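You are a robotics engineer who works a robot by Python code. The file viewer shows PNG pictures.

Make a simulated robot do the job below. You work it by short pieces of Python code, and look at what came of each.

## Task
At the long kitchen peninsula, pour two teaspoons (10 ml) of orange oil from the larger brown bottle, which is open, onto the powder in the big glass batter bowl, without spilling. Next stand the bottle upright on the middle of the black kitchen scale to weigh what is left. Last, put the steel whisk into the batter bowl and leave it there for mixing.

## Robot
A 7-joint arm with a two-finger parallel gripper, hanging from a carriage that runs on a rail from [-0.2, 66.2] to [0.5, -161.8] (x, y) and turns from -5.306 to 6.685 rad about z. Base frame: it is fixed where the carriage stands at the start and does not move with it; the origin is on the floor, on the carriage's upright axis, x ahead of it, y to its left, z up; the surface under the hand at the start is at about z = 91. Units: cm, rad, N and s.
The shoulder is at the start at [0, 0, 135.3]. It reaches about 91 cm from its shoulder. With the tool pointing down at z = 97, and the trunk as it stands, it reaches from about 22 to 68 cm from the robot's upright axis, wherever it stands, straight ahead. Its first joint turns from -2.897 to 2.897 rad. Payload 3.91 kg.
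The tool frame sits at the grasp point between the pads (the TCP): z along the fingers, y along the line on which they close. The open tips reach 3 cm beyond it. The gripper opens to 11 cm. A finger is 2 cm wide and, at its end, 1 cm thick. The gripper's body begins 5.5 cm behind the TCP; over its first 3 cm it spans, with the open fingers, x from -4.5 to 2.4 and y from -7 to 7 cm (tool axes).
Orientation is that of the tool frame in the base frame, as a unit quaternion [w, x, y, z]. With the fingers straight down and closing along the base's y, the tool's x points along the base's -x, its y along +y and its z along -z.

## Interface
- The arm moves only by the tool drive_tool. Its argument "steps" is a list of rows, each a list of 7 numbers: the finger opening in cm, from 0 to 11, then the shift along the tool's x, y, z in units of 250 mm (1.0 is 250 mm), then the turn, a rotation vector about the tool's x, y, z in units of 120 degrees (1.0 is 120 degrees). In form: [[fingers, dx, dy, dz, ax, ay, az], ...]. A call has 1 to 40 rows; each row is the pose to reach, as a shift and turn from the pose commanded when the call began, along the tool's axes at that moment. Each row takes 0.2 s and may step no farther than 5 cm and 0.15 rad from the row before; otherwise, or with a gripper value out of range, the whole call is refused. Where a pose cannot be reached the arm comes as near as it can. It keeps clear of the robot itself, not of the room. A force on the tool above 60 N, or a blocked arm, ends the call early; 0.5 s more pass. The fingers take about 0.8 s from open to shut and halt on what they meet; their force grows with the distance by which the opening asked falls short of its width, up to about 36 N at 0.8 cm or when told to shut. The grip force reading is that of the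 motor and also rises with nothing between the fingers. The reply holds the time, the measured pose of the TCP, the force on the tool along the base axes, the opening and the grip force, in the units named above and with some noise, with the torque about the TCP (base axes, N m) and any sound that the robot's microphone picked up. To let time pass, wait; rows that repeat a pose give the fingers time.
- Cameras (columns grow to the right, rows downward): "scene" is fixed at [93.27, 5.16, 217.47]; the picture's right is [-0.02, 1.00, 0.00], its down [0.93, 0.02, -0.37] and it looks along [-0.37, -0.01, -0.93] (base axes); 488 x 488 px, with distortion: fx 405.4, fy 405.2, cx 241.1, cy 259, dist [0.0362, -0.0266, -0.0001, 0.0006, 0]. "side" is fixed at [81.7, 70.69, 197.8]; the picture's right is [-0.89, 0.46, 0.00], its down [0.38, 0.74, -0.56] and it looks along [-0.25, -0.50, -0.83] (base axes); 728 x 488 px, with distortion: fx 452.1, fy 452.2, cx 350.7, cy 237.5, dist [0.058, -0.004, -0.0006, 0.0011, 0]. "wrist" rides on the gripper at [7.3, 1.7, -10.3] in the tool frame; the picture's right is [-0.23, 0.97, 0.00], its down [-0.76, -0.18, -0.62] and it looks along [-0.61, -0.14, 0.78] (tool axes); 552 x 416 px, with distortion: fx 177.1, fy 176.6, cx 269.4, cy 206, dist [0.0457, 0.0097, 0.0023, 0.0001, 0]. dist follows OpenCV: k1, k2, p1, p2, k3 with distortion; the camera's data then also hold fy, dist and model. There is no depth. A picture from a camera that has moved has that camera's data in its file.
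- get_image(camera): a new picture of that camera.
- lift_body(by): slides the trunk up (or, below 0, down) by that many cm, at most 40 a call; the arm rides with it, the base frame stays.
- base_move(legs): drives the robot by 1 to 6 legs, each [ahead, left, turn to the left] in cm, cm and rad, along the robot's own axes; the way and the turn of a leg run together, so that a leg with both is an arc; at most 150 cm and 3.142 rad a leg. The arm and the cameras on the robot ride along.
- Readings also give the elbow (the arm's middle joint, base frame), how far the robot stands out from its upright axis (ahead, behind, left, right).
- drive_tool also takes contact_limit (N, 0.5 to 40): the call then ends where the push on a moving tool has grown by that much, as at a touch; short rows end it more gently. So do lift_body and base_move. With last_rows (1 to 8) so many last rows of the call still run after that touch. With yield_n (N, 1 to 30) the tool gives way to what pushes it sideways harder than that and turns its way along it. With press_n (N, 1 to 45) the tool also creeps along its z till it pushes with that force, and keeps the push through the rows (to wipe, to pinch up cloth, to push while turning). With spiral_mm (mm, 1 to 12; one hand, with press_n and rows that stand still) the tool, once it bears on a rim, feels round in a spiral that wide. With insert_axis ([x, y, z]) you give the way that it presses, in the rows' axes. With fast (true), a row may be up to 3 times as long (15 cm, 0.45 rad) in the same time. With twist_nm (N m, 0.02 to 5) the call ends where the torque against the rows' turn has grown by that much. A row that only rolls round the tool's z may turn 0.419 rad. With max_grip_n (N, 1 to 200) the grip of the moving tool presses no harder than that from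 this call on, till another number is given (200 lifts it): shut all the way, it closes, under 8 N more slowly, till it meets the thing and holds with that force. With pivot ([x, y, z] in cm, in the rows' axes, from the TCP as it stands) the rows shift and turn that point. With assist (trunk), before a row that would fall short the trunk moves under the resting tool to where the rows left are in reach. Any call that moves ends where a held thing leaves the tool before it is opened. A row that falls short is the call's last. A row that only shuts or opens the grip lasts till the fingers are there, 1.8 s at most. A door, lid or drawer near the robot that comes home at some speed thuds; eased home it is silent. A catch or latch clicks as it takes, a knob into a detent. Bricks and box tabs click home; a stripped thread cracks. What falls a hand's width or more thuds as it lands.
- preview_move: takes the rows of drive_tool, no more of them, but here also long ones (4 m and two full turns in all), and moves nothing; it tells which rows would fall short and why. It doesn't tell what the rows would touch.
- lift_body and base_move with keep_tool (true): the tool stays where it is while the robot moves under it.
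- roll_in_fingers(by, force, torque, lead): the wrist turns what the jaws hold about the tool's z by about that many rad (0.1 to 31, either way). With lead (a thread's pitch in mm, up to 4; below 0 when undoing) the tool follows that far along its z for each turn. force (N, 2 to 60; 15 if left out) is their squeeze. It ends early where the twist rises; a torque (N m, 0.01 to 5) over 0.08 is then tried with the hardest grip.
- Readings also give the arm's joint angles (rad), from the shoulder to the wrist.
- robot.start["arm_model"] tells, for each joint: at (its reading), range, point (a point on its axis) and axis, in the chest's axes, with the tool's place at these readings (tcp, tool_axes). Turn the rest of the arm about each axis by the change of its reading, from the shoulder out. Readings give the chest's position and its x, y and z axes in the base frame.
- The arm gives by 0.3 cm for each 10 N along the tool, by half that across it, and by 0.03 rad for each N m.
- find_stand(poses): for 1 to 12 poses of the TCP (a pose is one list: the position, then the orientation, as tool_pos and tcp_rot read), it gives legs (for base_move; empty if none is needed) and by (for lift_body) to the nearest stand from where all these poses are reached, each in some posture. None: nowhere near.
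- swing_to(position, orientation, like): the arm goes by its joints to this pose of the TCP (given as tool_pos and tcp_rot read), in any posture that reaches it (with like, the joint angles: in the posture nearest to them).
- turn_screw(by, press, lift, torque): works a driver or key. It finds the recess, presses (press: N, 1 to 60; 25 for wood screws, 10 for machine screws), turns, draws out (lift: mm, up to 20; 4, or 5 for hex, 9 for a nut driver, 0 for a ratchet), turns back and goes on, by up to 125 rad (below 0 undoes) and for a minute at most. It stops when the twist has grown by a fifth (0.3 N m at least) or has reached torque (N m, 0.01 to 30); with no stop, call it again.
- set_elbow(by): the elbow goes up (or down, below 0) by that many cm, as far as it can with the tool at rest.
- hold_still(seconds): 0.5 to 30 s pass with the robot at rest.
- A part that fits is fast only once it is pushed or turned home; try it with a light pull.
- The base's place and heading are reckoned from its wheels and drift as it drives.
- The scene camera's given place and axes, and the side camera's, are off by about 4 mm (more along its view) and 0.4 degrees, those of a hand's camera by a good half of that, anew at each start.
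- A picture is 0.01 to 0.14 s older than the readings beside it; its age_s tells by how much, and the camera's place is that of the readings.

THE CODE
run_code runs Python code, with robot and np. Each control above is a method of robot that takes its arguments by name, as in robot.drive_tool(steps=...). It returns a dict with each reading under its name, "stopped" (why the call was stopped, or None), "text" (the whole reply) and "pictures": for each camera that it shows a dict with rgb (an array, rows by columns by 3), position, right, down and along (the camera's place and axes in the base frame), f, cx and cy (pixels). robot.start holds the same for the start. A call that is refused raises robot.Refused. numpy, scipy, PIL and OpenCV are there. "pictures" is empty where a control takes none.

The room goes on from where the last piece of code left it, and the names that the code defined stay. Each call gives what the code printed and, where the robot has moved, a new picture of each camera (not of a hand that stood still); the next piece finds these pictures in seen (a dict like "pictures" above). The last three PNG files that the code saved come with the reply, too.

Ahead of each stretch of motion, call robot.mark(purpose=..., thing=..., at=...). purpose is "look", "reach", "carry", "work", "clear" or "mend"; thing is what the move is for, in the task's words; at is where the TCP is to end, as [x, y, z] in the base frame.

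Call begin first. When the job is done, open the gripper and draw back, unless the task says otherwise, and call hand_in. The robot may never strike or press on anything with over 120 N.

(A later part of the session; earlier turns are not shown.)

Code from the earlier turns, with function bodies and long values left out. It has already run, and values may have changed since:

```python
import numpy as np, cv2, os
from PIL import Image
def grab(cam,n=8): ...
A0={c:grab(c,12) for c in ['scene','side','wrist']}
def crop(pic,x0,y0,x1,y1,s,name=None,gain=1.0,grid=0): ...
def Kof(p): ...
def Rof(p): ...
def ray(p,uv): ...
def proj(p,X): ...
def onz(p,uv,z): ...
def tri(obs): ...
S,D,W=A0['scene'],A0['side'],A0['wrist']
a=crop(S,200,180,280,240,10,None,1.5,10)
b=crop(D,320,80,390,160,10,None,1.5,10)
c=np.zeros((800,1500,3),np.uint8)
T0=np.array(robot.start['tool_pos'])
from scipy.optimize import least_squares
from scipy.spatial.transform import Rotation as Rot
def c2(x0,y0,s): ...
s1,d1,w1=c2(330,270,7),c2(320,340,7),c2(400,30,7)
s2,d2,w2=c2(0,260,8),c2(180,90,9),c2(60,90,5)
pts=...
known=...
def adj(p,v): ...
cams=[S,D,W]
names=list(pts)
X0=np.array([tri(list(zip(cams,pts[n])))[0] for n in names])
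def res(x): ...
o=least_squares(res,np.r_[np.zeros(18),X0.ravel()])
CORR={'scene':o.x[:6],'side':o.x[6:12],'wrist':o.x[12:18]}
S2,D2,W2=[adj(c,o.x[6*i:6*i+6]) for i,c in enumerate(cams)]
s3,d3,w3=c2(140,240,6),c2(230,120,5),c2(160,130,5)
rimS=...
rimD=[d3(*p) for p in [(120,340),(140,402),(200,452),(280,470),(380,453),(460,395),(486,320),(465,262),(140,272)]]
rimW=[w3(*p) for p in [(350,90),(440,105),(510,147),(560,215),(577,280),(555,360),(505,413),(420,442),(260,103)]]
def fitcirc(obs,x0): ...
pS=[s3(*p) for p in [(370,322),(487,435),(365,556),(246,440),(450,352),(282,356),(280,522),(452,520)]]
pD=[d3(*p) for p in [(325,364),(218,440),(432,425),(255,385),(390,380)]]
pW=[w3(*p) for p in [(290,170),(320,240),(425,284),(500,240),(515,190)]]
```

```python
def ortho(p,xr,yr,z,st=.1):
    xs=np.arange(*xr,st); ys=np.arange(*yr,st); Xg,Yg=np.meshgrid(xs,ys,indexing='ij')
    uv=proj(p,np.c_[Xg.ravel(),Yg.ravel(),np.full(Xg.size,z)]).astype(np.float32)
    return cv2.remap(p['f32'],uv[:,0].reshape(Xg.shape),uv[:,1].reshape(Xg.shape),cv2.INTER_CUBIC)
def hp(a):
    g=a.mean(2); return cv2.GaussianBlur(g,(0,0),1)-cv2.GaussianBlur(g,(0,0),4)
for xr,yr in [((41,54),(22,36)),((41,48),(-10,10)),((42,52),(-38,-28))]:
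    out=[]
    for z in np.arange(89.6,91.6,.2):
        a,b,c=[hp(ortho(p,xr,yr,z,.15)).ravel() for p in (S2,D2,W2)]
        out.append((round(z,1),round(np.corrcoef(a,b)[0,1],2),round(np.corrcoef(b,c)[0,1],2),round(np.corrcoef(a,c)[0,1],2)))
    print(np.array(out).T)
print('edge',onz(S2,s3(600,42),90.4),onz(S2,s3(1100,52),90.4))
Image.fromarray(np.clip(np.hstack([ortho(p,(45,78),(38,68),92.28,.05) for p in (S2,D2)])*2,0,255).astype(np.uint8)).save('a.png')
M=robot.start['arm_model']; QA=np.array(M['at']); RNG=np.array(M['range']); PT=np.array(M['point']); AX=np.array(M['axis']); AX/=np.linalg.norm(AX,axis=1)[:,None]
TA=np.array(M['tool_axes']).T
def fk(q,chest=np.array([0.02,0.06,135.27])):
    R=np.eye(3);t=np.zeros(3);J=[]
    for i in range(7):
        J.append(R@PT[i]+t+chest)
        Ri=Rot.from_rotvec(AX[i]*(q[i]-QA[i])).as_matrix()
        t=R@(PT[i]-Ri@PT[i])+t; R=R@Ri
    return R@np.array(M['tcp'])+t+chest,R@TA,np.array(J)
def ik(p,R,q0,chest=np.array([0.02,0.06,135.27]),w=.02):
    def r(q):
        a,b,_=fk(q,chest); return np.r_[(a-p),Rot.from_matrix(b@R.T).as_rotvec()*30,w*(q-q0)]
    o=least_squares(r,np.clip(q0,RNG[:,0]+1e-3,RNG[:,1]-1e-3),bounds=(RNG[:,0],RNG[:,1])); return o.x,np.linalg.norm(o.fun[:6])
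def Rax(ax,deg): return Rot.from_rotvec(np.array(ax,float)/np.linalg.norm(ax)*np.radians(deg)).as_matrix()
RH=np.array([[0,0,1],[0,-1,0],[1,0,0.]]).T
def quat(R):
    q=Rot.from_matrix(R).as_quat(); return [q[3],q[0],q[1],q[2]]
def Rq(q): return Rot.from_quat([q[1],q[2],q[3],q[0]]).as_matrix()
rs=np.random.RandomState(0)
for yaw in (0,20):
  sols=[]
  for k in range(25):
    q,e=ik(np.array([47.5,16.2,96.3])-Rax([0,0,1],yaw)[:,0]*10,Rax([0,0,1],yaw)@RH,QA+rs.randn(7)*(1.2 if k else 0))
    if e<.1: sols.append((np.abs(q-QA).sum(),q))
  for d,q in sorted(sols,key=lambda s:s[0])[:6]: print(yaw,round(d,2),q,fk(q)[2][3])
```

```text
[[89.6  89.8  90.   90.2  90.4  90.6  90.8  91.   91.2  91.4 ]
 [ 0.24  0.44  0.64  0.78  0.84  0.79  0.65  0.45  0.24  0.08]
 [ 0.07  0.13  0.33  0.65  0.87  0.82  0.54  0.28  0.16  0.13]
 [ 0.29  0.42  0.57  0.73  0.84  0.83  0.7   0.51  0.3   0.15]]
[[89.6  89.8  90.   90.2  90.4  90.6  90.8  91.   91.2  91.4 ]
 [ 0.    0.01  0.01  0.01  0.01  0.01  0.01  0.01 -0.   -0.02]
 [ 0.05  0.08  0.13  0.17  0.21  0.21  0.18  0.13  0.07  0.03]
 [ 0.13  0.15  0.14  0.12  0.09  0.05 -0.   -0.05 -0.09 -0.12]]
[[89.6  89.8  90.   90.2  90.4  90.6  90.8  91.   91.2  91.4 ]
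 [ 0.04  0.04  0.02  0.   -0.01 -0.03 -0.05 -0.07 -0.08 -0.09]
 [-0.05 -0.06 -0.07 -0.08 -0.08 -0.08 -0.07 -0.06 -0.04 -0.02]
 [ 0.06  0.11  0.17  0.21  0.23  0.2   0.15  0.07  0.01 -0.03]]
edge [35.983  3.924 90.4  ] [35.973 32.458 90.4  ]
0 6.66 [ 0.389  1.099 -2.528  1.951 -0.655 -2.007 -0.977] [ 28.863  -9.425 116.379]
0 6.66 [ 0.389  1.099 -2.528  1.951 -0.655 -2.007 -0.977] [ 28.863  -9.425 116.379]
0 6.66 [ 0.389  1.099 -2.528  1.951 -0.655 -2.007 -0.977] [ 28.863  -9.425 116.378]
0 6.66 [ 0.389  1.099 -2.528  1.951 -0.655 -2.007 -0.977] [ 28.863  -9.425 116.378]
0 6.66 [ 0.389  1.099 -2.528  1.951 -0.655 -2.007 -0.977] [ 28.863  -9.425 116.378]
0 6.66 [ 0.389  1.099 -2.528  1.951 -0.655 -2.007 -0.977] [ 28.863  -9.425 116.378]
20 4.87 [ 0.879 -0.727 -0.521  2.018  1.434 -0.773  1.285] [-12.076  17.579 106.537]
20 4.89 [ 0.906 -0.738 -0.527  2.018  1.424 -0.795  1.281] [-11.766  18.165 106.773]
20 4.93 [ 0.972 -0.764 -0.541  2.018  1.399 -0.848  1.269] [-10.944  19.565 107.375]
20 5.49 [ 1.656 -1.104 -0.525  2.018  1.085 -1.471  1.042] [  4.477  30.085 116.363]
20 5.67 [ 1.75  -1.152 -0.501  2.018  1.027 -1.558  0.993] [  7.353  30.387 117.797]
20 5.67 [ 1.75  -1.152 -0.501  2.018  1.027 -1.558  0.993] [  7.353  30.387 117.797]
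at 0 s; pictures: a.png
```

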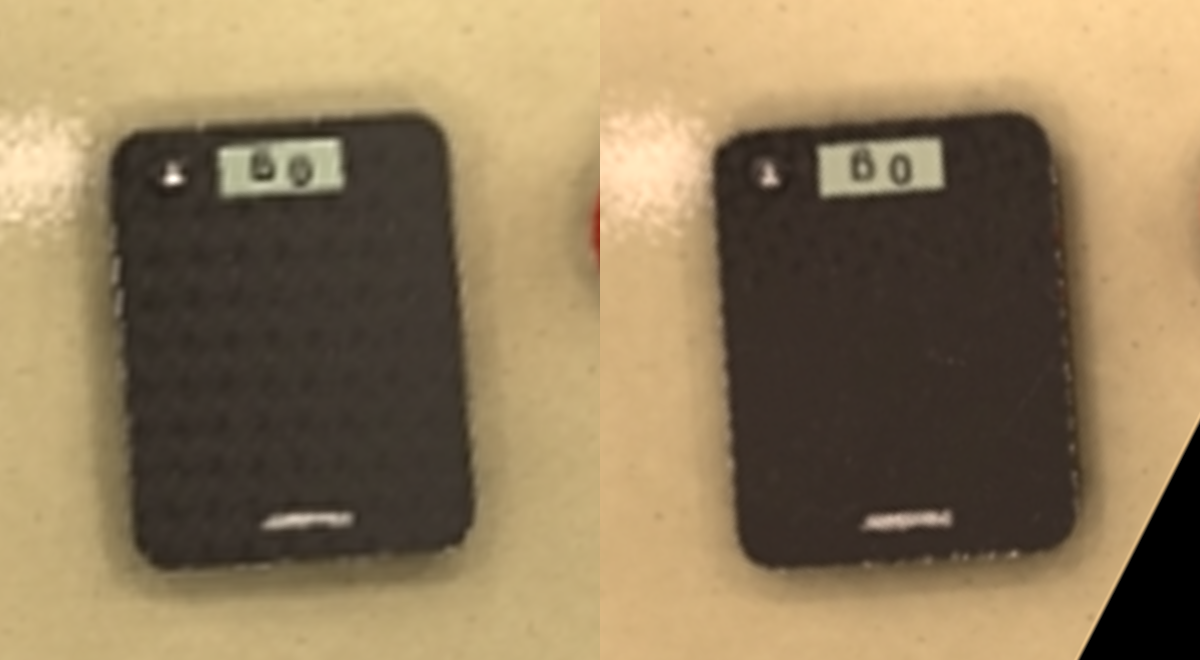

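```python
from scipy.spatial.transform import Slerp
ZC=90.45; BOT=np.array([47.54,16.21]); BOWL=np.array([60.03,-7.82]); SCALE=np.array([62.05,52.7,92.28])
CMD={'p':T0.copy(),'R':Rq(robot.start['tcp_rot'])}
def rows_of(poses,g,p0=None,R0=None):
    p0=CMD['p'] if p0 is None else p0; R0=CMD['R'] if R0 is None else R0
    out=[]
    for i,(p,R) in enumerate(poses):
        gi=g[i] if np.ndim(g) else g
        out.append([float(gi)]+list(map(float,R0.T@(p-p0)/25))+list(map(float,Rot.from_matrix(R0.T@R).as_rotvec()/np.radians(120))))
    return out
def margin(q): return np.min(np.minimum(q-RNG[:,0],RNG[:,1]-q))
def ikm(p,R,q0,chest,wm=.3,w=.05):
    mid=RNG.mean(1);half=(RNG[:,1]-RNG[:,0])/2
    def r(q):
        a,b,_=fk(q,chest); return np.r_[(a-p)*3,Rot.from_matrix(b@R.T).as_rotvec()*90,w*(q-q0),wm*((q-mid)/half)**3]
    o=least_squares(r,np.clip(q0,RNG[:,0]+1e-3,RNG[:,1]-1e-3),bounds=(RNG[:,0],RNG[:,1])); return o.x,np.linalg.norm(o.fun[:6])/3
for dz in (0,-15):
 for yaw in (0,20):
  ch=np.array([0.02,0.06,135.27+dz]); Rg=Rax([0,0,1],yaw)@RH; pg=np.r_[BOT,96.2]-Rg[:,2]*1
  sols=[]
  for k in range(14):
    q,e=ikm(pg-Rg[:,2]*9,Rg,QA+rs.randn(7)*(1.2 if k else 0),ch,w=0)
    if e<.1 and not any(np.abs(q-s).max()<.1 for s in sols): sols.append(q)
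  for q in sorted(sols,key=lambda s:np.abs(s-QA).sum())[:4]:
    print(dz,yaw,'d',np.abs(q-QA).sum().round(2),'m',margin(q).round(2),q,fk(q,ch)[2][3])
```

```text
0 0 d 7.17 m 0.07 [ 1.138  0.656 -2.5    1.947  1.922  1.407  1.736] [ 10.146 -16.518 105.246]
0 0 d 7.6 m 0.62 [-0.432 -0.426 -0.204  1.948  1.429  0.623  1.642] [-10.619  -4.003 101.371]
0 0 d 8.51 m 0.08 [ 1.075  0.686 -2.485  1.948 -1.189 -1.454 -1.387] [ 11.649 -16.625 105.857]
0 20 d 5.51 m 0.55 [ 0.275 -0.563 -0.296  2.014  1.672 -0.369  1.294] [-15.03    5.445 103.281]
0 20 d 8.77 m 0.55 [-0.862 -0.563  0.295  2.014  1.354  0.265  1.956] [ -9.522 -12.756 103.277]
0 20 d 12.08 m 0.55 [ 0.107 -0.54  -0.212  2.015 -1.371  0.277 -1.891] [-14.952   2.464 102.883]
-15 0 d 7.15 m 0.21 [ 0.749 -0.903 -0.868  2.36   0.497 -0.197  2.007] [-17.378  20.144  96.338]
-15 0 d 7.98 m 0.21 [-0.564 -0.382 -0.149  2.36   1.97   0.776  0.964] [-8.57  -4.717 85.887]
-15 0 d 8.99 m 0.21 [ 1.104  0.714 -2.319  2.36  -1.036 -1.482 -1.796] [ 12.081 -17.785  91.724]
-15 0 d 9.21 m 0.21 [-2.083  1.215  2.306  2.36   1.129 -0.531  1.175] [-13.467  29.718 105.527]
-15 20 d 6.65 m 0.13 [ 0.608 -0.654 -0.566  2.44   0.834 -0.644  2.046] [-14.526  12.631  90.117]
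-15 20 d 7.08 m 0.13 [ 1.334  1.018 -2.391  2.44   2.19   1.002  1.571] [  9.261 -27.365  99.264]
-15 20 d 9.09 m 0.13 [ 1.294  1.051 -2.389  2.441 -0.952 -1.042 -1.538] [ 10.554 -27.612 100.218]
-15 20 d 10.06 m 0.12 [-1.311 -0.703  0.62   2.441  2.335  0.611  1.132] [ -3.165 -20.468  91.162]
at 0 s; pictures: none, as the robot has not moved
```

```python
def interp(pa,Ra,pb,Rb,n,ease=False):
    rv=Rot.from_matrix(Ra.T@Rb).as_rotvec(); ts=np.arange(1,n+1)/n
    if ease: ts=ts*ts*(3-2*ts)
    return [(pa+(pb-pa)*t,Ra@Rot.from_rotvec(rv*t).as_matrix()) for t in ts]
ch=np.array([0.02,0.06,135.27])
for yaw in (5,20):
    Rg=Rax([0,0,1],yaw)@RH; pg=np.r_[BOT,96.2]-Rg[:,2]*1; pp=pg-Rg[:,2]*9
    r=robot.preview_move(steps=rows_of(interp(CMD['p'],CMD['R'],pp,Rg,24),11)); print(yaw,r['text'])
q1=np.array([0.275,-0.563,-0.296,2.014,1.672,-0.369,1.294])
for t in np.linspace(0,1,11):
    p,R,J=fk(QA+(q1-QA)*t); print(round(t,1),p,R[:,2],'elb',J[3],'wr',J[5])
for X in [T0+[4.5,0,5.5],T0+[4.5,0,12],T0+[2.4,0,5.5],T0+[0,5.9,8],T0+[0,-5.9,8]]: print(proj(S2,X),proj(D2,X))
```

```text
5 would fall short: row 20, 21, 22, 23, 24 (row 20: joint 3, 7 at its end (1 is at the shoulder); short by 1.7 cm and 0.14 rad; another posture of the arm reaches the last pose; with assist the robot looks for a place from which the rows are in reach)
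20 would fall short: row 22, 23, 24 (row 22: joint 3 at its end (1 is at the shoulder); short by 1.3 cm and 0.105 rad; another posture of the arm reaches the last pose; with assist the robot looks for a place from which the rows are in reach)
0.0 [ 46.94   4.13 129.62] [-0.    -0.001 -1.   ] elb [ 28.7  -21.3  135.29] wr [ 46.95   4.14 150.12]
0.1 [ 46.941  10.441 126.701] [-0.03   0.334 -0.942] elb [ 29.02  -19.624 128.174] wr [ 47.548   3.586 146.011]
0.2 [ 46.553  15.98  125.374] [-0.063  0.626 -0.777] elb [ 28.104 -17.136 121.327] wr [ 47.854   3.14  141.302]
0.3 [ 46.261  20.158 125.032] [-0.07   0.843 -0.534] elb [ 25.906 -14.042 115.025] wr [ 47.693   2.885 135.978]
0.4 [ 46.369  22.689 124.843] [-0.024  0.966 -0.257] elb [ 22.45  -10.575 109.529] wr [ 46.859   2.881 130.104]
0.5 [ 46.892  23.577 123.933] [0.086 0.996 0.005] elb [ 17.829  -6.98  105.07 ] wr [ 45.136   3.153 123.827]
0.6 [ 47.522  23.052 121.581] [0.253 0.945 0.205] elb [ 12.208  -3.497 101.839] wr [ 42.332   3.671 117.375]
0.7 [ 47.669  21.447 117.386] [0.457 0.834 0.309] elb [ 5.813 -0.348 99.984] wr [ 38.307   4.349 111.041]
0.8 [ 46.595  19.086 111.375] [0.663 0.685 0.303] elb [-1.075  2.278 99.595] wr [ 33.006   5.049 105.164]
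0.9 [ 43.585  16.185 104.023] [0.835 0.516 0.191] elb [ -8.136   4.238 100.704] wr [ 26.475   5.596 100.1  ]
1.0 [38.144 12.813 96.187] [ 0.94   0.342 -0.   ] elb [-15.027   5.443 103.279] wr [18.883  5.796 96.191]
[238.327 227.489] [334.602 109.428]
[238.242 213.578] [333.532  82.372]
[238.544 219.274] [343.798 106.231]
[264.98  205.091] [368.135 110.317]
[212.577 204.042] [341.202  75.816]
at 0 s; pictures: scene, wrist, side
```

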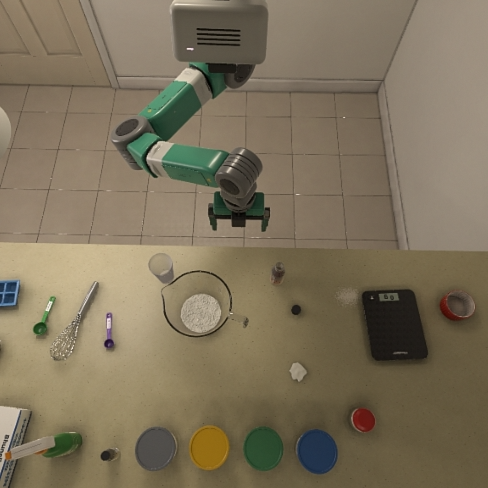

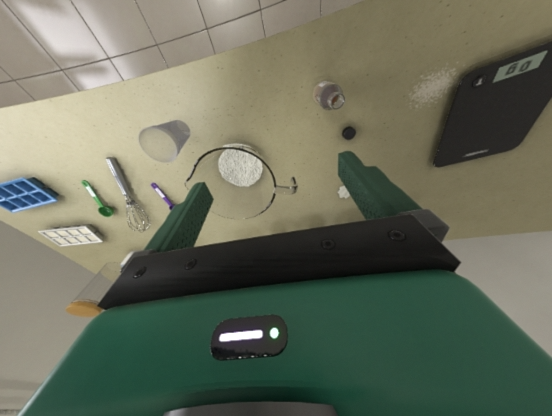

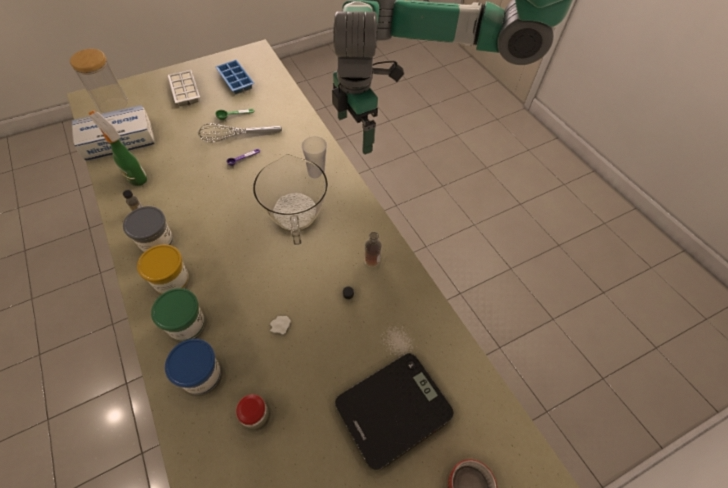

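```python
def Rtool(yaw,pitch,roll=0): return Rax([0,0,1],yaw)@Rax([0,1,0],pitch)@RH@Rax([0,0,1],roll)
def handpts(op):
    P=[]
    for s in (-1,1):
        for z in np.linspace(-5.5,3,8):
            for x in (-1,1):
                for y in (op/2,op/2+(1 if z>1 else 1.8)): P.append((x,s*y,z))
    for x in (-2.4,0,2.4):
        for y in np.linspace(-6,6,7):
            for z in (-5.5,-8,-12): P.append((x,y,z))
    for y in (-1.6,1.6):
        for z in (-5.5,-8,-12): P.append((-4.5,y,z))
    for d in np.r_[np.eye(3),-np.eye(3)]: P.append(np.array([7.3,1.7,-10.3])+np.array([1,.2,-1.3])+2.5*d)
    for z in (-14,-17,-20.5,-24):
        for a in np.arange(0,6.28,.5): P.append((5.2*np.cos(a),5.2*np.sin(a),z))
    return np.array(P,float)
def cyl(P,c,r,z1):
    dr=np.linalg.norm(P[:,:2]-c,axis=1)-r; dz=P[:,2]-z1
    return np.min(np.hypot(np.maximum(dr,0),np.maximum(dz,0))+np.minimum(np.maximum(dr,dz),0))
def clear(p,R,op):
    P=handpts(op)@R.T+p
    m=P[:,0]>35.5
    return dict(bot=cyl(P,BOT,2.2,102.8),bowl=cyl(P,BOWL,10,104.1),cup=cyl(P,np.array([47.4,-20.2]),3.8,102.2),counter=(P[m,2].min()-ZC) if m.any() else 99)
YAW,PIT=15,15
Rg=Rtool(YAW,PIT); pg=np.r_[BOT,ZC+4.6]-Rg[:,2]*1; pp=pg-Rg[:,2]*13
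best=[]
for k in range(12):
    q,e=ikm(pp,Rg,q1+rs.randn(7)*(.5 if k else 0),ch,w=.12)
    if e<.1: best.append(q)
for q in sorted(best,key=lambda s:np.abs(s-QA).sum())[:5]: print(q,margin(q).round(2),fk(q)[2][3])
qs=best[0]; print('chosen',qs)
for t in np.linspace(0,1,21)[8:]:
    p,R,J=fk(QA+(qs-QA)*t); u=(pp-T0)/np.linalg.norm(pp-T0); print(round(t,2),p,np.linalg.norm(np.cross(p-T0,u)).round(1),{k:round(v,1) for k,v in clear(p,R,11).items()})
chain=[(pp,Rg),(pg,Rg),(pg+[0,0,12],Rg),(np.array([57,4,111.]),Rtool(10,15,30)),(np.array([59,0,109.]),Rtool(8,15,88))]
q=qs
for a,b in zip(chain[:-1],chain[1:]):
    for p,R in interp(*a,*b,6): q,e=ikm(p,R,q,ch,w=.5,wm=.2)
    print(q,round(e,2),fk(q)[2][3],R[:,0])
```

```text
[ 0.655 -0.828 -0.498  2.294  0.788 -0.587  1.909] 0.27 [-17.887  16.076 108.782]
[ 0.651 -0.826 -0.496  2.294  0.785 -0.585  1.914] 0.27 [-17.922  15.962 108.737]
[ 0.647 -0.825 -0.495  2.294  0.784 -0.583  1.918] 0.27 [-17.948  15.878 108.704]
[ 0.641 -0.822 -0.494  2.294  0.78  -0.579  1.925] 0.27 [-17.996  15.721 108.643]
[ 0.626 -0.816 -0.49   2.294  0.771 -0.57   1.942] 0.27 [-18.105  15.344 108.499]
chosen [ 0.626 -0.816 -0.49   2.294  0.771 -0.57   1.942]
0.4 [ 48.125  17.849 117.887] 12.1 {'bot': np.float64(8.1), 'bowl': np.float64(16.7), 'cup': np.float64(25.7), 'counter': np.float64(20.4)}
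0.45 [ 48.131  18.482 117.05 ] 12.6 {'bot': np.float64(7.5), 'bowl': np.float64(16.5), 'cup': np.float64(23.2), 'counter': np.float64(19.7)}
0.5 [ 48.08   18.81  116.127] 12.8 {'bot': np.float64(7.0), 'bowl': np.float64(15.0), 'cup': np.float64(21.2), 'counter': np.float64(19.1)}
0.55 [ 47.931  18.85  115.065] 12.8 {'bot': np.float64(6.7), 'bowl': np.float64(14.2), 'cup': np.float64(19.7), 'counter': np.float64(18.4)}
0.6 [ 47.636  18.632 113.821] 12.4 {'bot': np.float64(6.4), 'bowl': np.float64(13.5), 'cup': np.float64(18.9), 'counter': np.float64(17.6)}
0.65 [ 47.144  18.196 112.374] 11.8 {'bot': np.float64(6.1), 'bowl': np.float64(13.6), 'cup': np.float64(18.9), 'counter': np.float64(16.6)}
0.7 [ 46.401  17.584 110.72 ] 10.9 {'bot': np.float64(5.1), 'bowl': np.float64(13.6), 'cup': np.float64(19.5), 'counter': np.float64(15.6)}
0.75 [ 45.354  16.845 108.878] 9.7 {'bot': np.float64(5.1), 'bowl': np.float64(12.9), 'cup': np.float64(21.2), 'counter': np.float64(14.1)}
0.8 [ 43.961  16.026 106.883] 8.3 {'bot': np.float64(4.8), 'bowl': np.float64(12.2), 'cup': np.float64(22.4), 'counter': np.float64(12.1)}
0.85 [ 42.188  15.168 104.792] 6.7 {'bot': np.float64(2.8), 'bowl': np.float64(11.8), 'cup': np.float64(23.1), 'counter': np.float64(10.2)}
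0.9 [ 40.015  14.311 102.673] 4.7 {'bot': np.float64(3.8), 'bowl': np.float64(12.7), 'cup': np.float64(23.3), 'counter': np.float64(9.9)}
0.95 [ 37.44   13.485 100.605] 2.5 {'bot': np.float64(6.3), 'bowl': np.float64(13.9), 'cup': np.float64(23.9), 'counter': np.float64(8.2)}
1.0 [34.478 12.71  98.673] 0.0 {'bot': np.float64(9.5), 'bowl': np.float64(15.7), 'cup': np.float64(24.2), 'counter': np.float64(6.5)}
[ 0.988 -0.552 -0.89   1.95   0.58  -0.515  2.085] 0.0 [ -6.696  15.546 103.744] [0.25  0.067 0.966]
[ 1.179 -0.695 -1.103  2.242  0.277 -0.813  2.231] 0.0 [ -5.075  21.176 106.863] [0.25  0.067 0.966]
[ 1.895 -0.79  -1.437  2.077  0.291 -1.079  2.558] 0.0 [ 11.468  22.49  109.88 ] [ 0.308 -0.453  0.837]
[ 2.138 -1.152 -1.209  1.956  0.341 -1.191  3.002] 1.76 [ 20.155  25.113 119.595] [ 0.148 -0.988  0.034]
at 0 s; pictures: none, as the robot has not moved
```

```python
def swingcheck(qa,qb,chh=ch,op=11):
    pa=fk(qa,chh)[0];pb=fk(qb,chh)[0];u=(pb-pa)/np.linalg.norm(pb-pa);dev=0;cl=99;L=0;pl=pa;rot=0;Rl=fk(qa,chh)[1]
    for t in np.linspace(0,1,31):
        p,R,J=fk(qa+(qb-qa)*t,chh); dev=max(dev,np.linalg.norm(np.cross(p-pa,u))); cl=min(cl,min(clear(p,R,op).values())); L+=np.linalg.norm(p-pl);pl=p;rot+=Rot.from_matrix(Rl.T@R).magnitude();Rl=R
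    return round(dev,1),round(cl,1),round(L),round(rot,2)
seeds=[[-0.43,-0.43,-0.2,1.95,1.9,0.62,1.1],[-1.3,-0.7,0.62,2.2,2.3,0.6,1.1],[1.138,0.656,-2.4,1.947,1.922,1.407,1.736],[1.075,0.686,-2.4,1.948,-1.189,-1.454,-1.387],[0.2,-.6,-.3,2.1,-1.9,.4,-1.5],[-.8,-.6,.3,2.1,-1.,-.5,-2.]]
for yaw in (-5,10):
  Rg=Rtool(yaw,15); pg=np.r_[BOT,ZC+4.6]-Rg[:,2]*1; pp=pg-Rg[:,2]*14
  for s in seeds:
    qs,e=ikm(pp,Rg,np.array(s),ch,w=.3)
    chain=[(pp,Rg),(pg,Rg),(pg+[0,0,12],Rg),(np.array([57,4,111.]),Rtool(0,15,30)),(np.array([59,0,109.]),Rtool(0,15,88))]
    q=qs;mm=9;em=e
    for a,b in zip(chain[:-1],chain[1:]):
        for p,R in interp(*a,*b,4): q,e=ikm(p,R,q,ch,w=.5,wm=.3);mm=min(mm,margin(q));em=max(em,e)
    print(yaw,qs,fk(qs)[2][3].round(),swingcheck(QA,qs),'\n    ->',q,fk(q)[2][3].round(),'m',round(mm,2),round(em,2))
```

```text
-5 [-0.402 -0.47  -0.372  2.187  1.896  0.9    1.116] [-12.  -4. 102.] (np.float64(33.2), np.float64(4.2), 83, 4.17) 
    -> [ 1.113  1.101 -1.874  1.988  2.862  0.972  3.002] [ 17. -26. 118.] m 0.0 0.29
-5 [-1.249 -0.435  0.196  2.188  2.003  1.247  1.272] [ -3. -11. 101.] (np.float64(42.2), np.float64(6.7), 103, 4.54) 
    -> [ 1.113  1.101 -1.874  1.988  2.862  0.972  3.002] [ 17. -26. 118.] m 0.0 0.29
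-5 [ 1.136  0.61  -2.506  2.187  2.179  1.61   1.48 ] [ 10. -15. 104.] (np.float64(15.9), np.float64(1.0), 50, 3.51) 
    -> [ 1.113  1.101 -1.874  1.988  2.862  0.972  3.002] [ 17. -26. 118.] m 0.0 0.29
-5 [ 1.071  0.639 -2.48   2.187 -0.937 -1.649 -1.633] [ 11. -15. 105.] (np.float64(20.0), np.float64(-2.7), 58, 3.12) 
    -> [ 1.144  0.316 -1.325  1.989 -0.106 -0.802 -1.192] [  8.  -9. 102.] m 0.17 0.0
-5 [ 0.817 -1.086 -0.736  2.188 -2.192  0.121 -1.646] [-19.  24. 116.] (np.float64(21.6), np.float64(-2.3), 65, 4.25) 
    -> [ 2.05  -1.152 -1.239  1.989 -2.862  0.989  0.007] [ 18.  27. 120.] m 0.0 0.81
-5 [-0.836 -0.425 -0.085  2.188 -1.194 -1.085 -1.945] [ -8.  -8. 101.] (np.float64(23.9), np.float64(3.5), 65, 3.86) 
    -> [-0.493  0.121  0.531  1.99   0.025 -0.787 -1.691] [  8.   2. 100.] m 0.39 0.0
10 [-0.648 -0.617  0.005  2.301  2.255  0.597  0.926] [-14. -11. 104.] (np.float64(33.9), np.float64(4.5), 87, 4.26) 
    -> [-2.029 -1.101  1.267  1.989  2.862  0.972  3.002] [ 17. -26. 118.] m 0.0 0.3
10 [-1.183 -0.665  0.282  2.301  2.17   0.864  1.222] [ -6. -18. 105.] (np.float64(39.5), np.float64(5.7), 97, 4.41) 
    -> [-2.029 -1.101  1.267  1.989  2.862  0.972  3.002] [ 17. -26. 118.] m 0.0 0.3
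10 [ 0.934  1.048 -2.566  2.301  2.341  1.551  1.782] [ 19. -22. 115.] (np.float64(19.1), np.float64(1.2), 54, 3.3) 
    -> [ 1.113  1.101 -1.874  1.988  2.862  0.972  3.002] [ 17. -26. 118.] m 0.0 0.29
10 [ 0.933  1.048 -2.566  2.301 -0.801 -1.552 -1.359] [ 19. -22. 115.] (np.float64(16.4), np.float64(0.7), 50, 3.31) 
    -> [ 1.209  0.464 -1.486  1.989 -0.156 -0.822 -0.981] [  9. -14. 104.] m 0.07 0.26
10 [ 0.682 -0.921 -0.546  2.301 -2.374  0.476 -1.281] [-19.  18. 111.] (np.float64(18.3), np.float64(4.3), 68, 4.76) 
    -> [ 2.05  -1.152 -1.239  1.989 -2.862  0.989  0.007] [ 18.  27. 120.] m 0.0 0.81
10 [-0.887 -0.627  0.133  2.301 -0.941 -0.711 -2.072] [-11. -14. 104.] (np.float64(26.4), np.float64(2.7), 69, 4.26) 
    -> [-0.964  0.201  1.07   1.99   0.066 -0.792 -1.847] [  8.   5. 101.] m 0.33 0.0
at 0 s; pictures: none, as the robot has not moved
```

```python
def bez(P,t):
    P=[np.array(p,float) for p in P]
    while len(P)>1: P=[a+(b-a)*t for a,b in zip(P[:-1],P[1:])]
    return P[0]
def approach(yaw,sgn,mode,n):
    Rg=Rtool(yaw,15); pg=np.r_[BOT,ZC+4.6]-Rg[:,2]*1; pp=pg-Rg[:,2]*11
    out=[]
    for t in np.arange(1,n+1)/n:
        p=bez([T0,[42,10,118],pp+[-3,0,8],pp],t)
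        if mode=='roll': R=Rtool(yaw*t,90-75*t,sgn*180*(1-t))
        elif mode=='yaw': R=Rtool(yaw*t+sgn*180*(1-t),90-75*t,0)
        else:
            rv=Rot.from_matrix(CMD['R'].T@Rg).as_rotvec(); a=np.linalg.norm(rv); u=rv/a
            if np.sign(u[2])!=sgn: u=-u;a=2*np.pi-a
            R=CMD['R']@Rot.from_rotvec(u*a*t).as_matrix()
        out.append((p,R))
    return out,pg,Rg
for yaw in (-5,10):
 for mode in ('roll','geo'):
  for sgn in (1,-1):
    ps,pg,Rg=approach(yaw,sgn,mode,14)
    chain=[ps[-1],(pg,Rg),(pg+[0,0,12],Rg),(np.array([57,4,111.]),Rtool(0,15,30)),(np.array([59,0,109.]),Rtool(0,15,90))]
    for a,b in zip(chain[:-1],chain[1:]): ps+=interp(*a,*b,3)
    try: r=robot.preview_move(steps=rows_of(ps,11)); print(yaw,mode,sgn,ps[6][1][:,2],r['text'])
    except robot.Refused as e: print(yaw,mode,sgn,'refused',e)
```

```text
-5 roll 1 [ 0.608 -0.027 -0.793] would fall short: row 14 (row 14: joint 3, 6 at its end (1 is at the shoulder); short by 0.9 cm and 0.122 rad; another posture of the arm reaches the last pose; with assist the robot looks for a place from which the rows are in reach)
-5 roll -1 [ 0.608 -0.027 -0.793] would fall short: row 11, 12, 13, 14 (row 11: joint 3, 7 at its end (1 is at the shoulder); short by 1.9 cm and 0.227 rad; another posture of the arm reaches the last pose; with assist the robot looks for a place from which the rows are in reach)
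-5 geo 1 [ 0.526  0.586 -0.616] would fall short: row 11, 12, 13, 14 (row 11: joint 3, 7 at its end (1 is at the shoulder); short by 2.2 cm and 0.227 rad; another posture of the arm reaches the last pose; with assist the robot looks for a place from which the rows are in reach)
-5 geo -1 [ 0.439 -0.629 -0.642] would fall short: row 13, 14 (row 13: joint 3, 6 at its end (1 is at the shoulder); short by 1.0 cm and 0.122 rad; another posture of the arm reaches the last pose; with assist the robot looks for a place from which the rows are in reach)
10 roll 1 [ 0.606  0.053 -0.793] would fall short: row 21, 22, 23, 24, 25, 26 (row 21: joint 3, 6 at its end (1 is at the shoulder); short by 3.8 cm and 4.171 rad; another posture of the arm reaches the last pose; with assist the robot looks for a place from which the rows are in reach)
10 roll -1 [ 0.606  0.053 -0.793] would fall short: row 11, 12, 13, 14, 15, 16, 17, 18, 19, 20, 21, 22, 23, 24, 25, 26 (row 11: joint 3, 7 at its end (1 is at the shoulder); short by 1.1 cm and 0.122 rad; another posture of the arm reaches the last pose; with assist the robot looks for a place from which the rows are in reach)
10 geo 1 [ 0.395  0.646 -0.653] would fall short: row 12, 13, 14, 15, 16, 17, 18, 19, 20, 21, 22, 23, 24, 25, 26 (row 12: joint 3, 7 at its end (1 is at the shoulder); short by 1.9 cm and 0.209 rad; another posture of the arm reaches the last pose; with assist the robot looks for a place from which the rows are in reach)
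10 geo -1 [ 0.568 -0.561 -0.602] would fall short: row 12, 13, 14, 15, 16, 17, 18, 19, 20, 21, 22, 23, 24, 25, 26 (row 12: joint 3, 6 at its end (1 is at the shoulder); short by 2.1 cm and 0.244 rad; another posture of the arm reaches the last pose; with assist the robot looks for a place from which the rows are in reach)
at 0 s; pictures: scene, wrist, side
```

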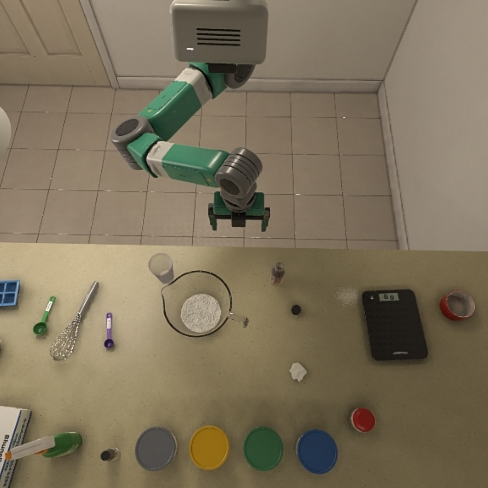

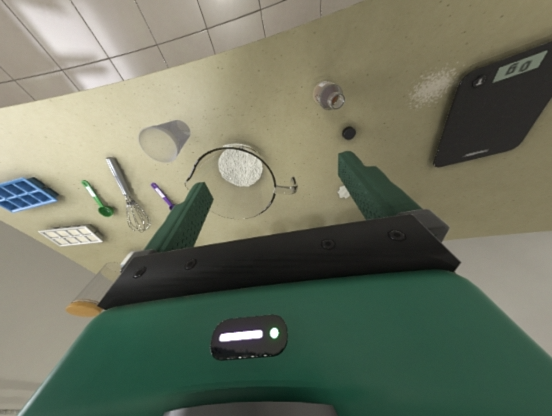

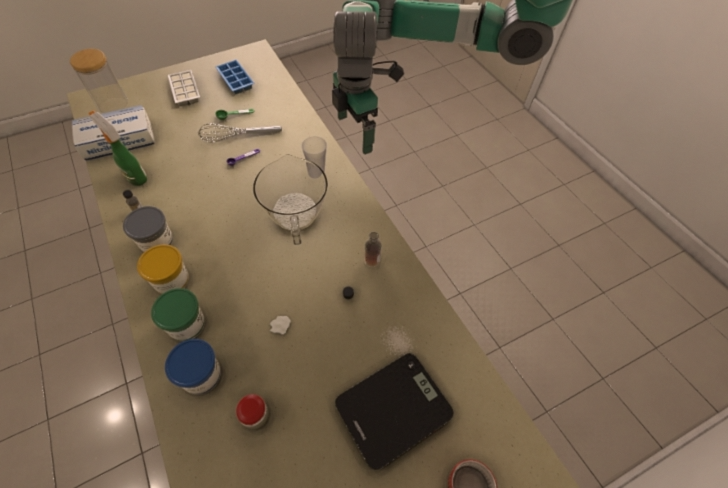

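```python
print('wall',onz(S2,(250,90),0),onz(S2,(150,88),0), 'left wall',onz(S2,(392,150),0))
YAW,PIT=15,15
Rg=Rtool(YAW,PIT); pg=np.r_[BOT,ZC+4.6]-Rg[:,2]*1; pp=pg-Rg[:,2]*15+[0,0,1]
for s in ([0.63,-0.82,-0.49,2.29,0.77,-0.57,1.94],[0.9,-0.95,-0.55,2.29,0.8,-0.8,1.9]):
    qs,e=ikm(pp,Rg,np.array(s),ch,w=.4)
    print(pp,qs,fk(qs)[2][3],swingcheck(QA,qs))
    chain=[(pp,Rg),(pg,Rg),(pg+[0,0,13],Rg),(np.array([57,-8,111.]),Rtool(0,15,-20)),(np.array([60,-15.5,109.]),Rtool(-5,15,-88)),(np.array([57,5,111.]),Rtool(10,15,0)),(np.array([61,52,100.]),Rtool(40,15,0))]
    q=qs
    for a,b in zip(chain[:-1],chain[1:]):
        for p,R in interp(*a,*b,5): q,e=ikm(p,R,q,ch,w=.5,wm=.3)
        print('   ',q,round(e,2),fk(q)[2][3])
```

```text
wall [-124.129    7.599   -0.   ] [-124.077  -62.039    0.   ] left wall [-75.38  100.314   0.   ]
[ 32.612  12.21  100.191] [ 0.574 -0.866 -0.447  2.366  0.77  -0.576  1.96 ] [-19.998  14.937 109.642] (np.float64(13.6), np.float64(3.8), 44, 3.13)
    [ 0.979 -0.546 -0.887  1.95   0.574 -0.511  2.098] 0.0 [ -6.735  15.321 103.643]
    [ 1.193 -0.699 -1.126  2.262  0.251 -0.836  2.247] 0.0 [ -4.829  21.437 107.016]
    [ 2.128 -0.474 -1.647  2.059  0.327 -1.015  2.014] 0.0 [ 11.913  12.078 103.76 ]
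    [ 2.477 -0.435 -1.899  1.876  0.37  -0.929  0.839] 0.0 [ 14.882   7.189 103.535]
    [ 1.879 -0.843 -1.412  2.076  0.276 -1.071  1.987] 0.0 [ 11.497  23.864 111.178]
    [ 2.018 -0.926 -1.932  0.806  0.514 -0.331  1.676] 0.0 [ 15.829  24.888 114.962]
[ 32.612  12.21  100.191] [ 0.726 -0.925 -0.483  2.366  0.85  -0.675  1.799] [-18.573  18.893 111.22 ] (np.float64(11.5), np.float64(4.7), 42, 3.13)
    [ 1.054 -0.597 -0.905  1.95   0.625 -0.548  1.989] 0.0 [ -6.339  17.219 104.547]
    [ 1.214 -0.729 -1.126  2.262  0.266 -0.845  2.203] 0.0 [ -4.655  22.318 107.674]
    [ 2.126 -0.485 -1.638  2.059  0.327 -1.019  2.001] 0.0 [ 12.067  12.378 103.935]
    [ 2.476 -0.437 -1.897  1.876  0.37  -0.93   0.837] 0.0 [ 14.902   7.222 103.552]
    [ 1.88  -0.844 -1.412  2.076  0.276 -1.071  1.986] 0.0 [ 11.505  23.876 111.193]
    [ 2.018 -0.926 -1.932  0.806  0.514 -0.331  1.676] 0.0 [ 15.829  24.889 114.963]
at 0 s; pictures: none, as the robot has not moved
```

```python
robot.mark(purpose='reach',thing='larger brown bottle',at=[float(v) for v in pg])
r=robot.swing_to(position=[float(v) for v in pp],orientation=[float(v) for v in quat(Rg)],like=[float(v) for v in qs])
print(r['text'])
CMD['p']=pp.copy();CMD['R']=Rg.copy()
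def G(cam,n=8): return adj(grab(cam,n),CORR[cam])
W1=G('wrist',16); r1=r
uv=proj(W1,np.r_[BOT,96]); print(uv)
x0,y0=int(uv[0])-50,max(0,int(uv[1])-70)
crop(W1,x0,y0,x0+100,y0+125,8,'a.png',1.4,10)
```

```text
clock: 5.0
tool_pos: [32.61, 12.1, 100.19]
tcp_rot: [-0.079, 0.786, 0.101, 0.604]
force: [0.2, -0.1, -0.7]
torque: [0.04, 0.01, 0.04]
width: 11.0
grasp_force: 0.0
joint angles: [0.724, -0.923, -0.483, 2.363, 0.855, -0.672, 1.799]
elbow: [-18.62, 18.88, 111.03]
trunk travel left (down, up): [-27.5, 30.5]
robot x, y, heading: [-0.02, 0.21, -0.003]
stands out: [37.4, 26.3, 26.5, 10.0]
chest position: [0.02, 0.05, 135.26]
chest axes: [[1.0, 0.0, 0.0], [0.0, 1.0, -0.0001], [0.0, 0.0001, 1.0]]
[269.556 131.391]
at 5 s; pictures: scene, wrist, side, a.png
```

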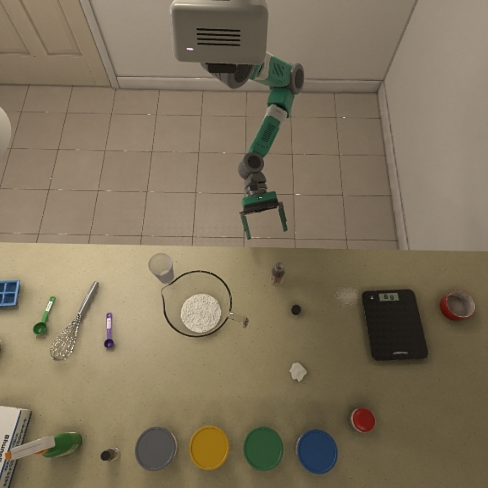

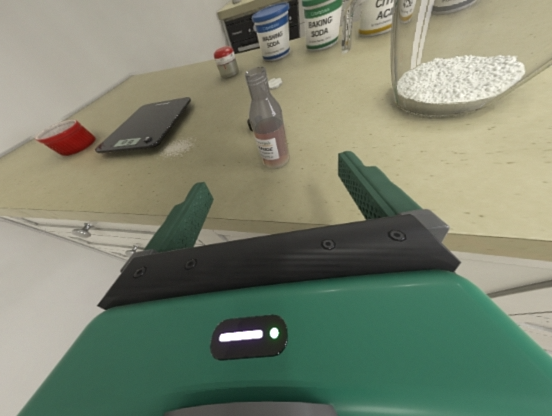

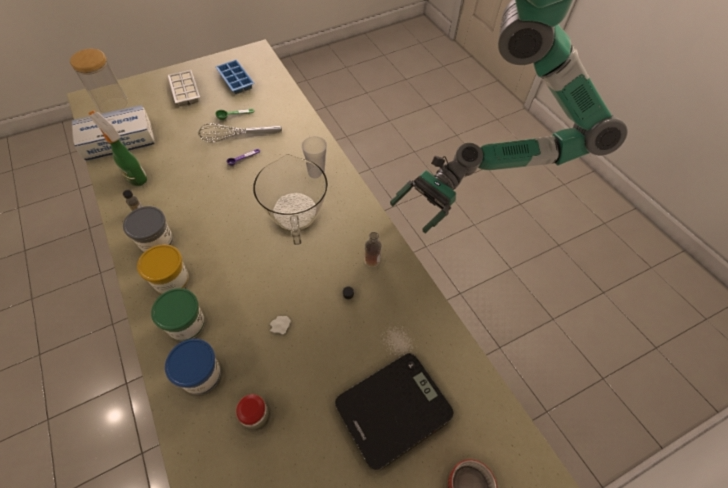

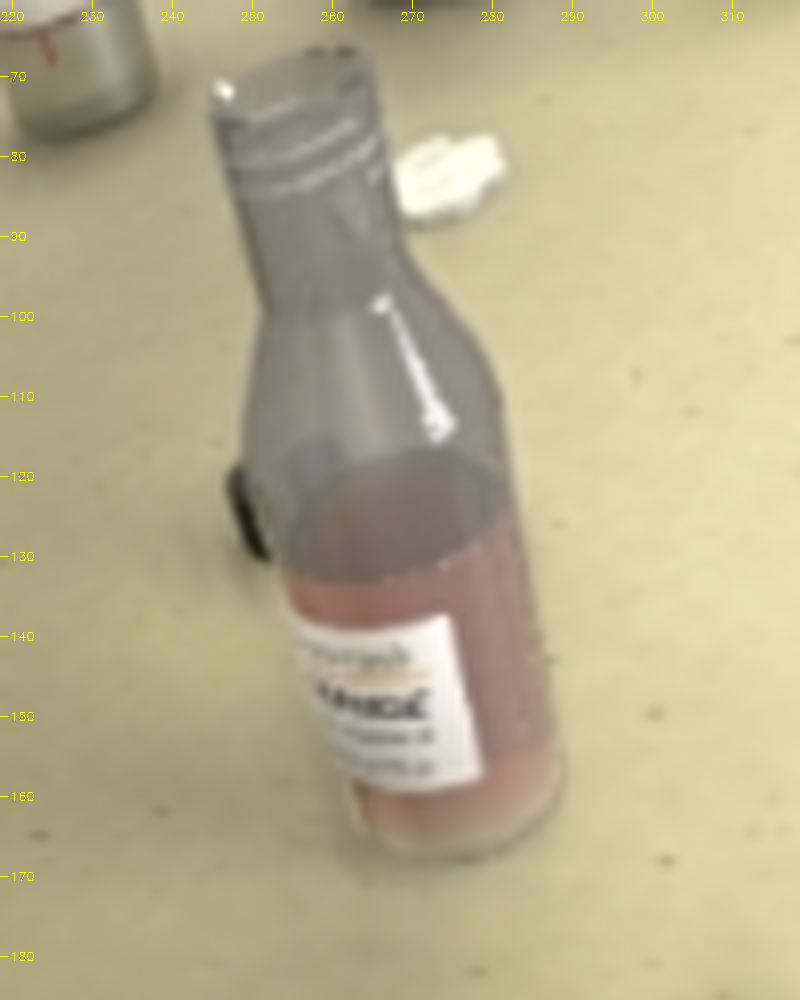

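```python
def axis_view(p,base,axis,s=60,ur=(-3,3),hr=(-1.5,13.5)):
    # picture on the plane through the bottle's axis that faces the camera
    axis=axis/np.linalg.norm(axis); v=base-p['position']; v-=axis*(v@axis); v/=np.linalg.norm(v); u=np.cross(v,axis)
    us=np.arange(*ur,1/s); hs=np.arange(hr[1],hr[0],-1/s); U,H=np.meshgrid(us,hs)
    X=base+U.ravel()[:,None]*u+H.ravel()[:,None]*axis; uv=proj(p,X).astype(np.float32)
    return cv2.remap(p['f32'],uv[:,0].reshape(U.shape),uv[:,1].reshape(U.shape),cv2.INTER_CUBIC),us,hs
def show_axis(p,base,axis,gain=1.4,s=60,**k):
    im,us,hs=axis_view(p,base,axis,s,**k); im=np.ascontiguousarray(np.clip(im*gain,0,255).astype(np.uint8))
    for h in range(int(hs[-1]),int(hs[0])+1):
        Y=int((hs[0]-h)*s); cv2.line(im,(0,Y),(12,Y),(0,0,255),1); cv2.putText(im,str(h),(14,Y+4),0,.4,(0,0,255),1)
    for u in range(int(us[0]),int(us[-1])+1):
        X=int((u-us[0])*s); cv2.line(im,(X,0),(X,14),(0,0,255),1); cv2.line(im,(X,im.shape[0]-14),(X,im.shape[0]),(0,0,255),1)
    return im
B0=np.r_[BOT,ZC]; ez=np.array([0,0,1.])
Image.fromarray(np.hstack([show_axis(p,B0,ez,s=64) for p in (W1,D2)])).save('a.png')
cw=c2(219,61,8)
e=[cw(*p) for p in [(287,550),(300,510),(340,475),(400,452),(450,450),(495,470),(511,500),(490,535),(445,562),(385,579),(330,583),(298,572)]]
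def fitlevel(p,uv,c):
    def r(x): return np.linalg.norm(onz(p,np.array(uv),x[0])[:,:2]-c-x[2]*np.array([-.26,.97]),axis=1)-x[1]
    o=least_squares(r,[96,1.9,0]); return o.x,o.fun.std()
print(fitlevel(W1,e,BOT), W1['position'])
print('mouth',tri([(S2,pts['mouth'][0]),(D2,pts['mouth'][1]),(W2,pts['mouth'][2]),(W1,cw(290,84))]))
```

```text
(array([96.985,  1.965,  0.002]), np.float64(0.04999811856020176)) [ 25.267   8.442 109.708]
mouth (array([ 47.582,  16.243, 102.993]), [array([ 0. , -0.1]), array([-0. , -0.4]), array([0.7, 0.4]), array([0.2, 0.7])])
at 5 s; pictures: a.png
```

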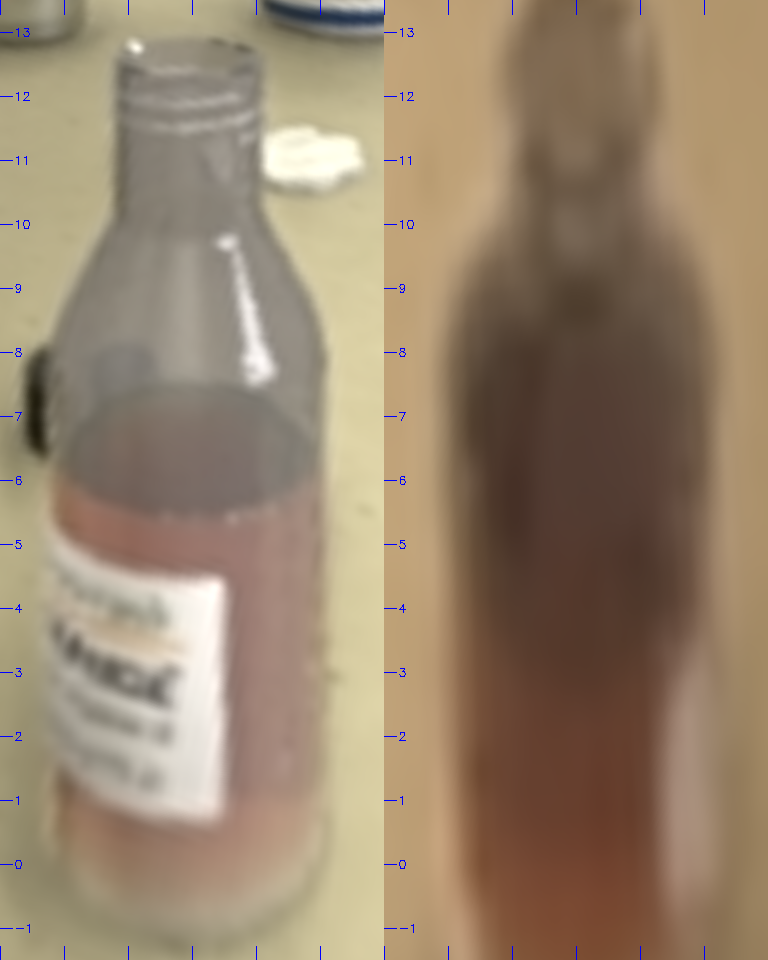

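```python
BOT=np.array([47.56,16.25]); pg=np.r_[BOT,ZC+4.6]-Rg[:,2]*1
def go(poses,g,**k):
    r=robot.drive_tool(steps=rows_of(poses,g),**k)
    if r['stopped'] is None: CMD['p'],CMD['R']=np.array(poses[-1][0],float),poses[-1][1].copy()
    else: CMD['p'],CMD['R']=np.array(r['tool_pos'],float),Rq(r['tcp_rot'])
    return r
ps=interp(pp,Rg,pg,Rg,9,True); g=list(np.linspace(10.5,6.5,9))
ps+=[(pg,Rg)]*3; g+=[5.2,3.5,3.5]
print(robot.preview_move(steps=rows_of(ps,g))['text'])
r=go(ps,g); print(r['text']); r2=r
W3=G('wrist',20)
crop(W3,200,20,360,240,5,'a.png',1.3,10)
```

```text
every row is in reach
clock: 8.2
tool_pos: [46.6, 15.97, 95.28]
tcp_rot: [-0.077, 0.787, 0.102, 0.604]
force: [0.1, 0.1, -0.2]
mean force: [0.09, -0.05, 0.52]
torque: [0.0, 0.01, 0.0]
width: 4.18
grasp_force: 28.4
joint angles: [1.098, -0.634, -0.913, 1.948, 0.651, -0.567, 1.92]
elbow: [-6.01, 18.71, 105.32]
joints allow a turn about the tool's z of: [1.745, -6.283]
trunk travel left (down, up): [-27.5, 30.5]
robot x, y, heading: [-0.02, 0.21, -0.003]
stands out: [50.4, 12.6, 26.0, 9.9]
chest position: [0.02, 0.06, 135.26]
chest axes: [[1.0, 0.0, 0.0], [0.0, 1.0, 0.0], [0.0, 0.0, 1.0]]
at 8 s; pictures: scene, wrist, side, a.png
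```

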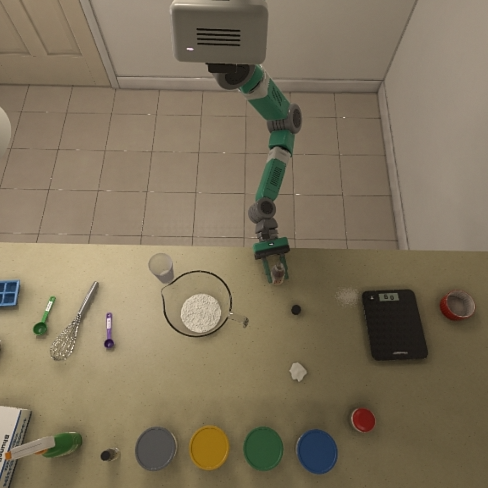

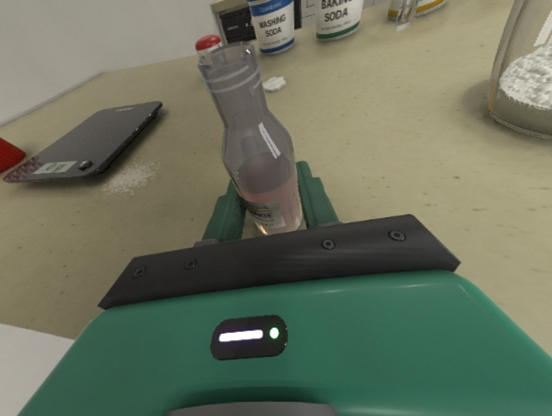

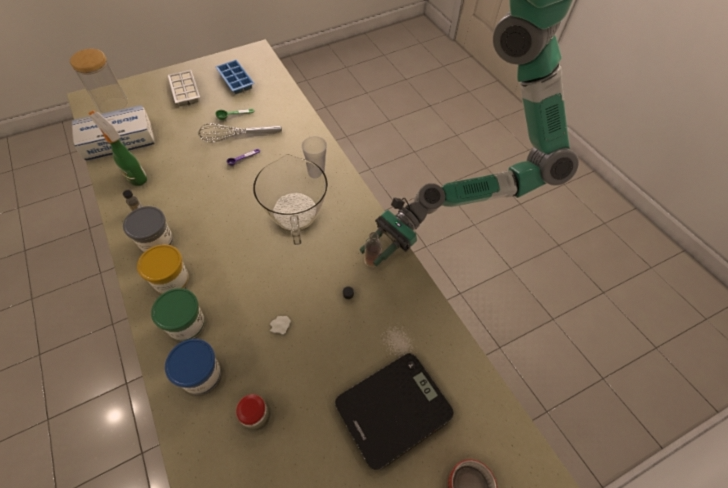

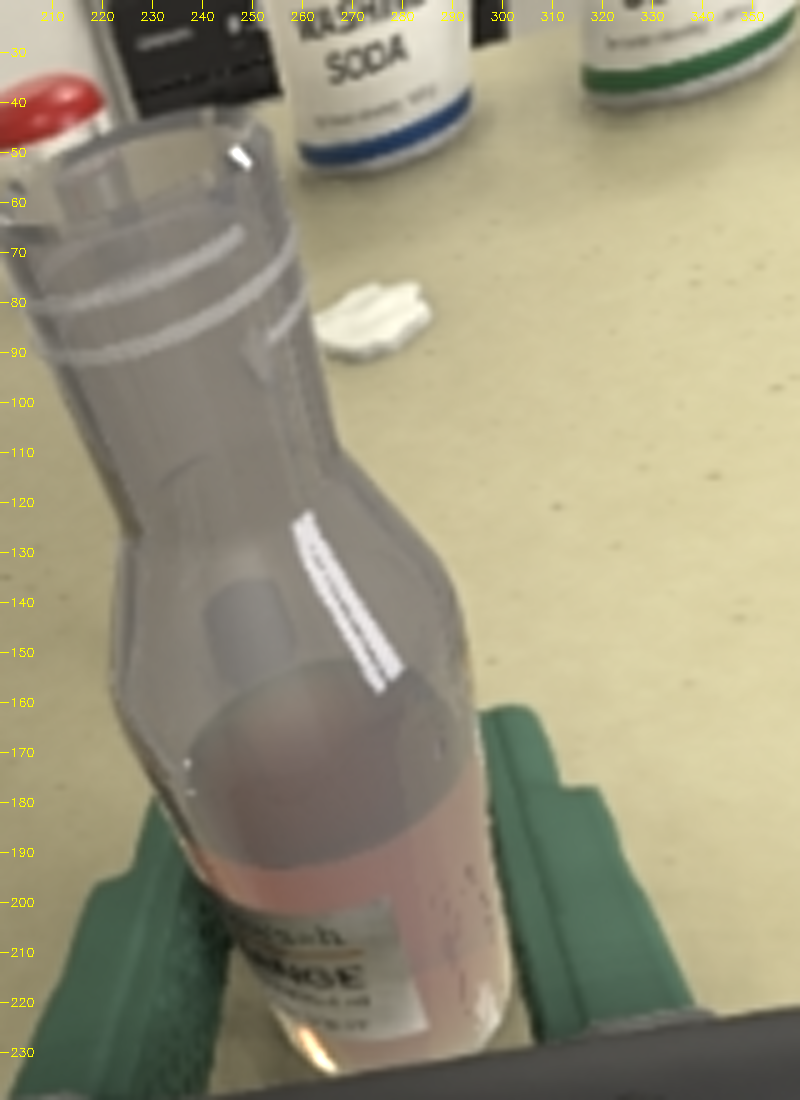

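```python
def enh(p,x0,y0,x1,y1,s,lo=60,hi=170):
    a=(p['f32'][y0:y1,x0:x1]-lo)/(hi-lo)*255
    return np.ascontiguousarray(np.clip(cv2.resize(a,None,fx=s,fy=s,interpolation=cv2.INTER_CUBIC),0,255).astype(np.uint8))
Image.fromarray(enh(W3,220,135,310,215,12,60,150)).save('a.png')
B0=np.r_[BOT,ZC]
Image.fromarray(show_axis(W3,B0,ez,s=80,gain=1.6,hr=(0,13.5))).save('b.png')
Image.fromarray(enh(W3,185,30,285,135,9,50,160)).save('c.png')
print(W3['position'])
```

```text
[ 39.086  12.441 104.828]
at 8 s; pictures: a.png, b.png, c.png
```

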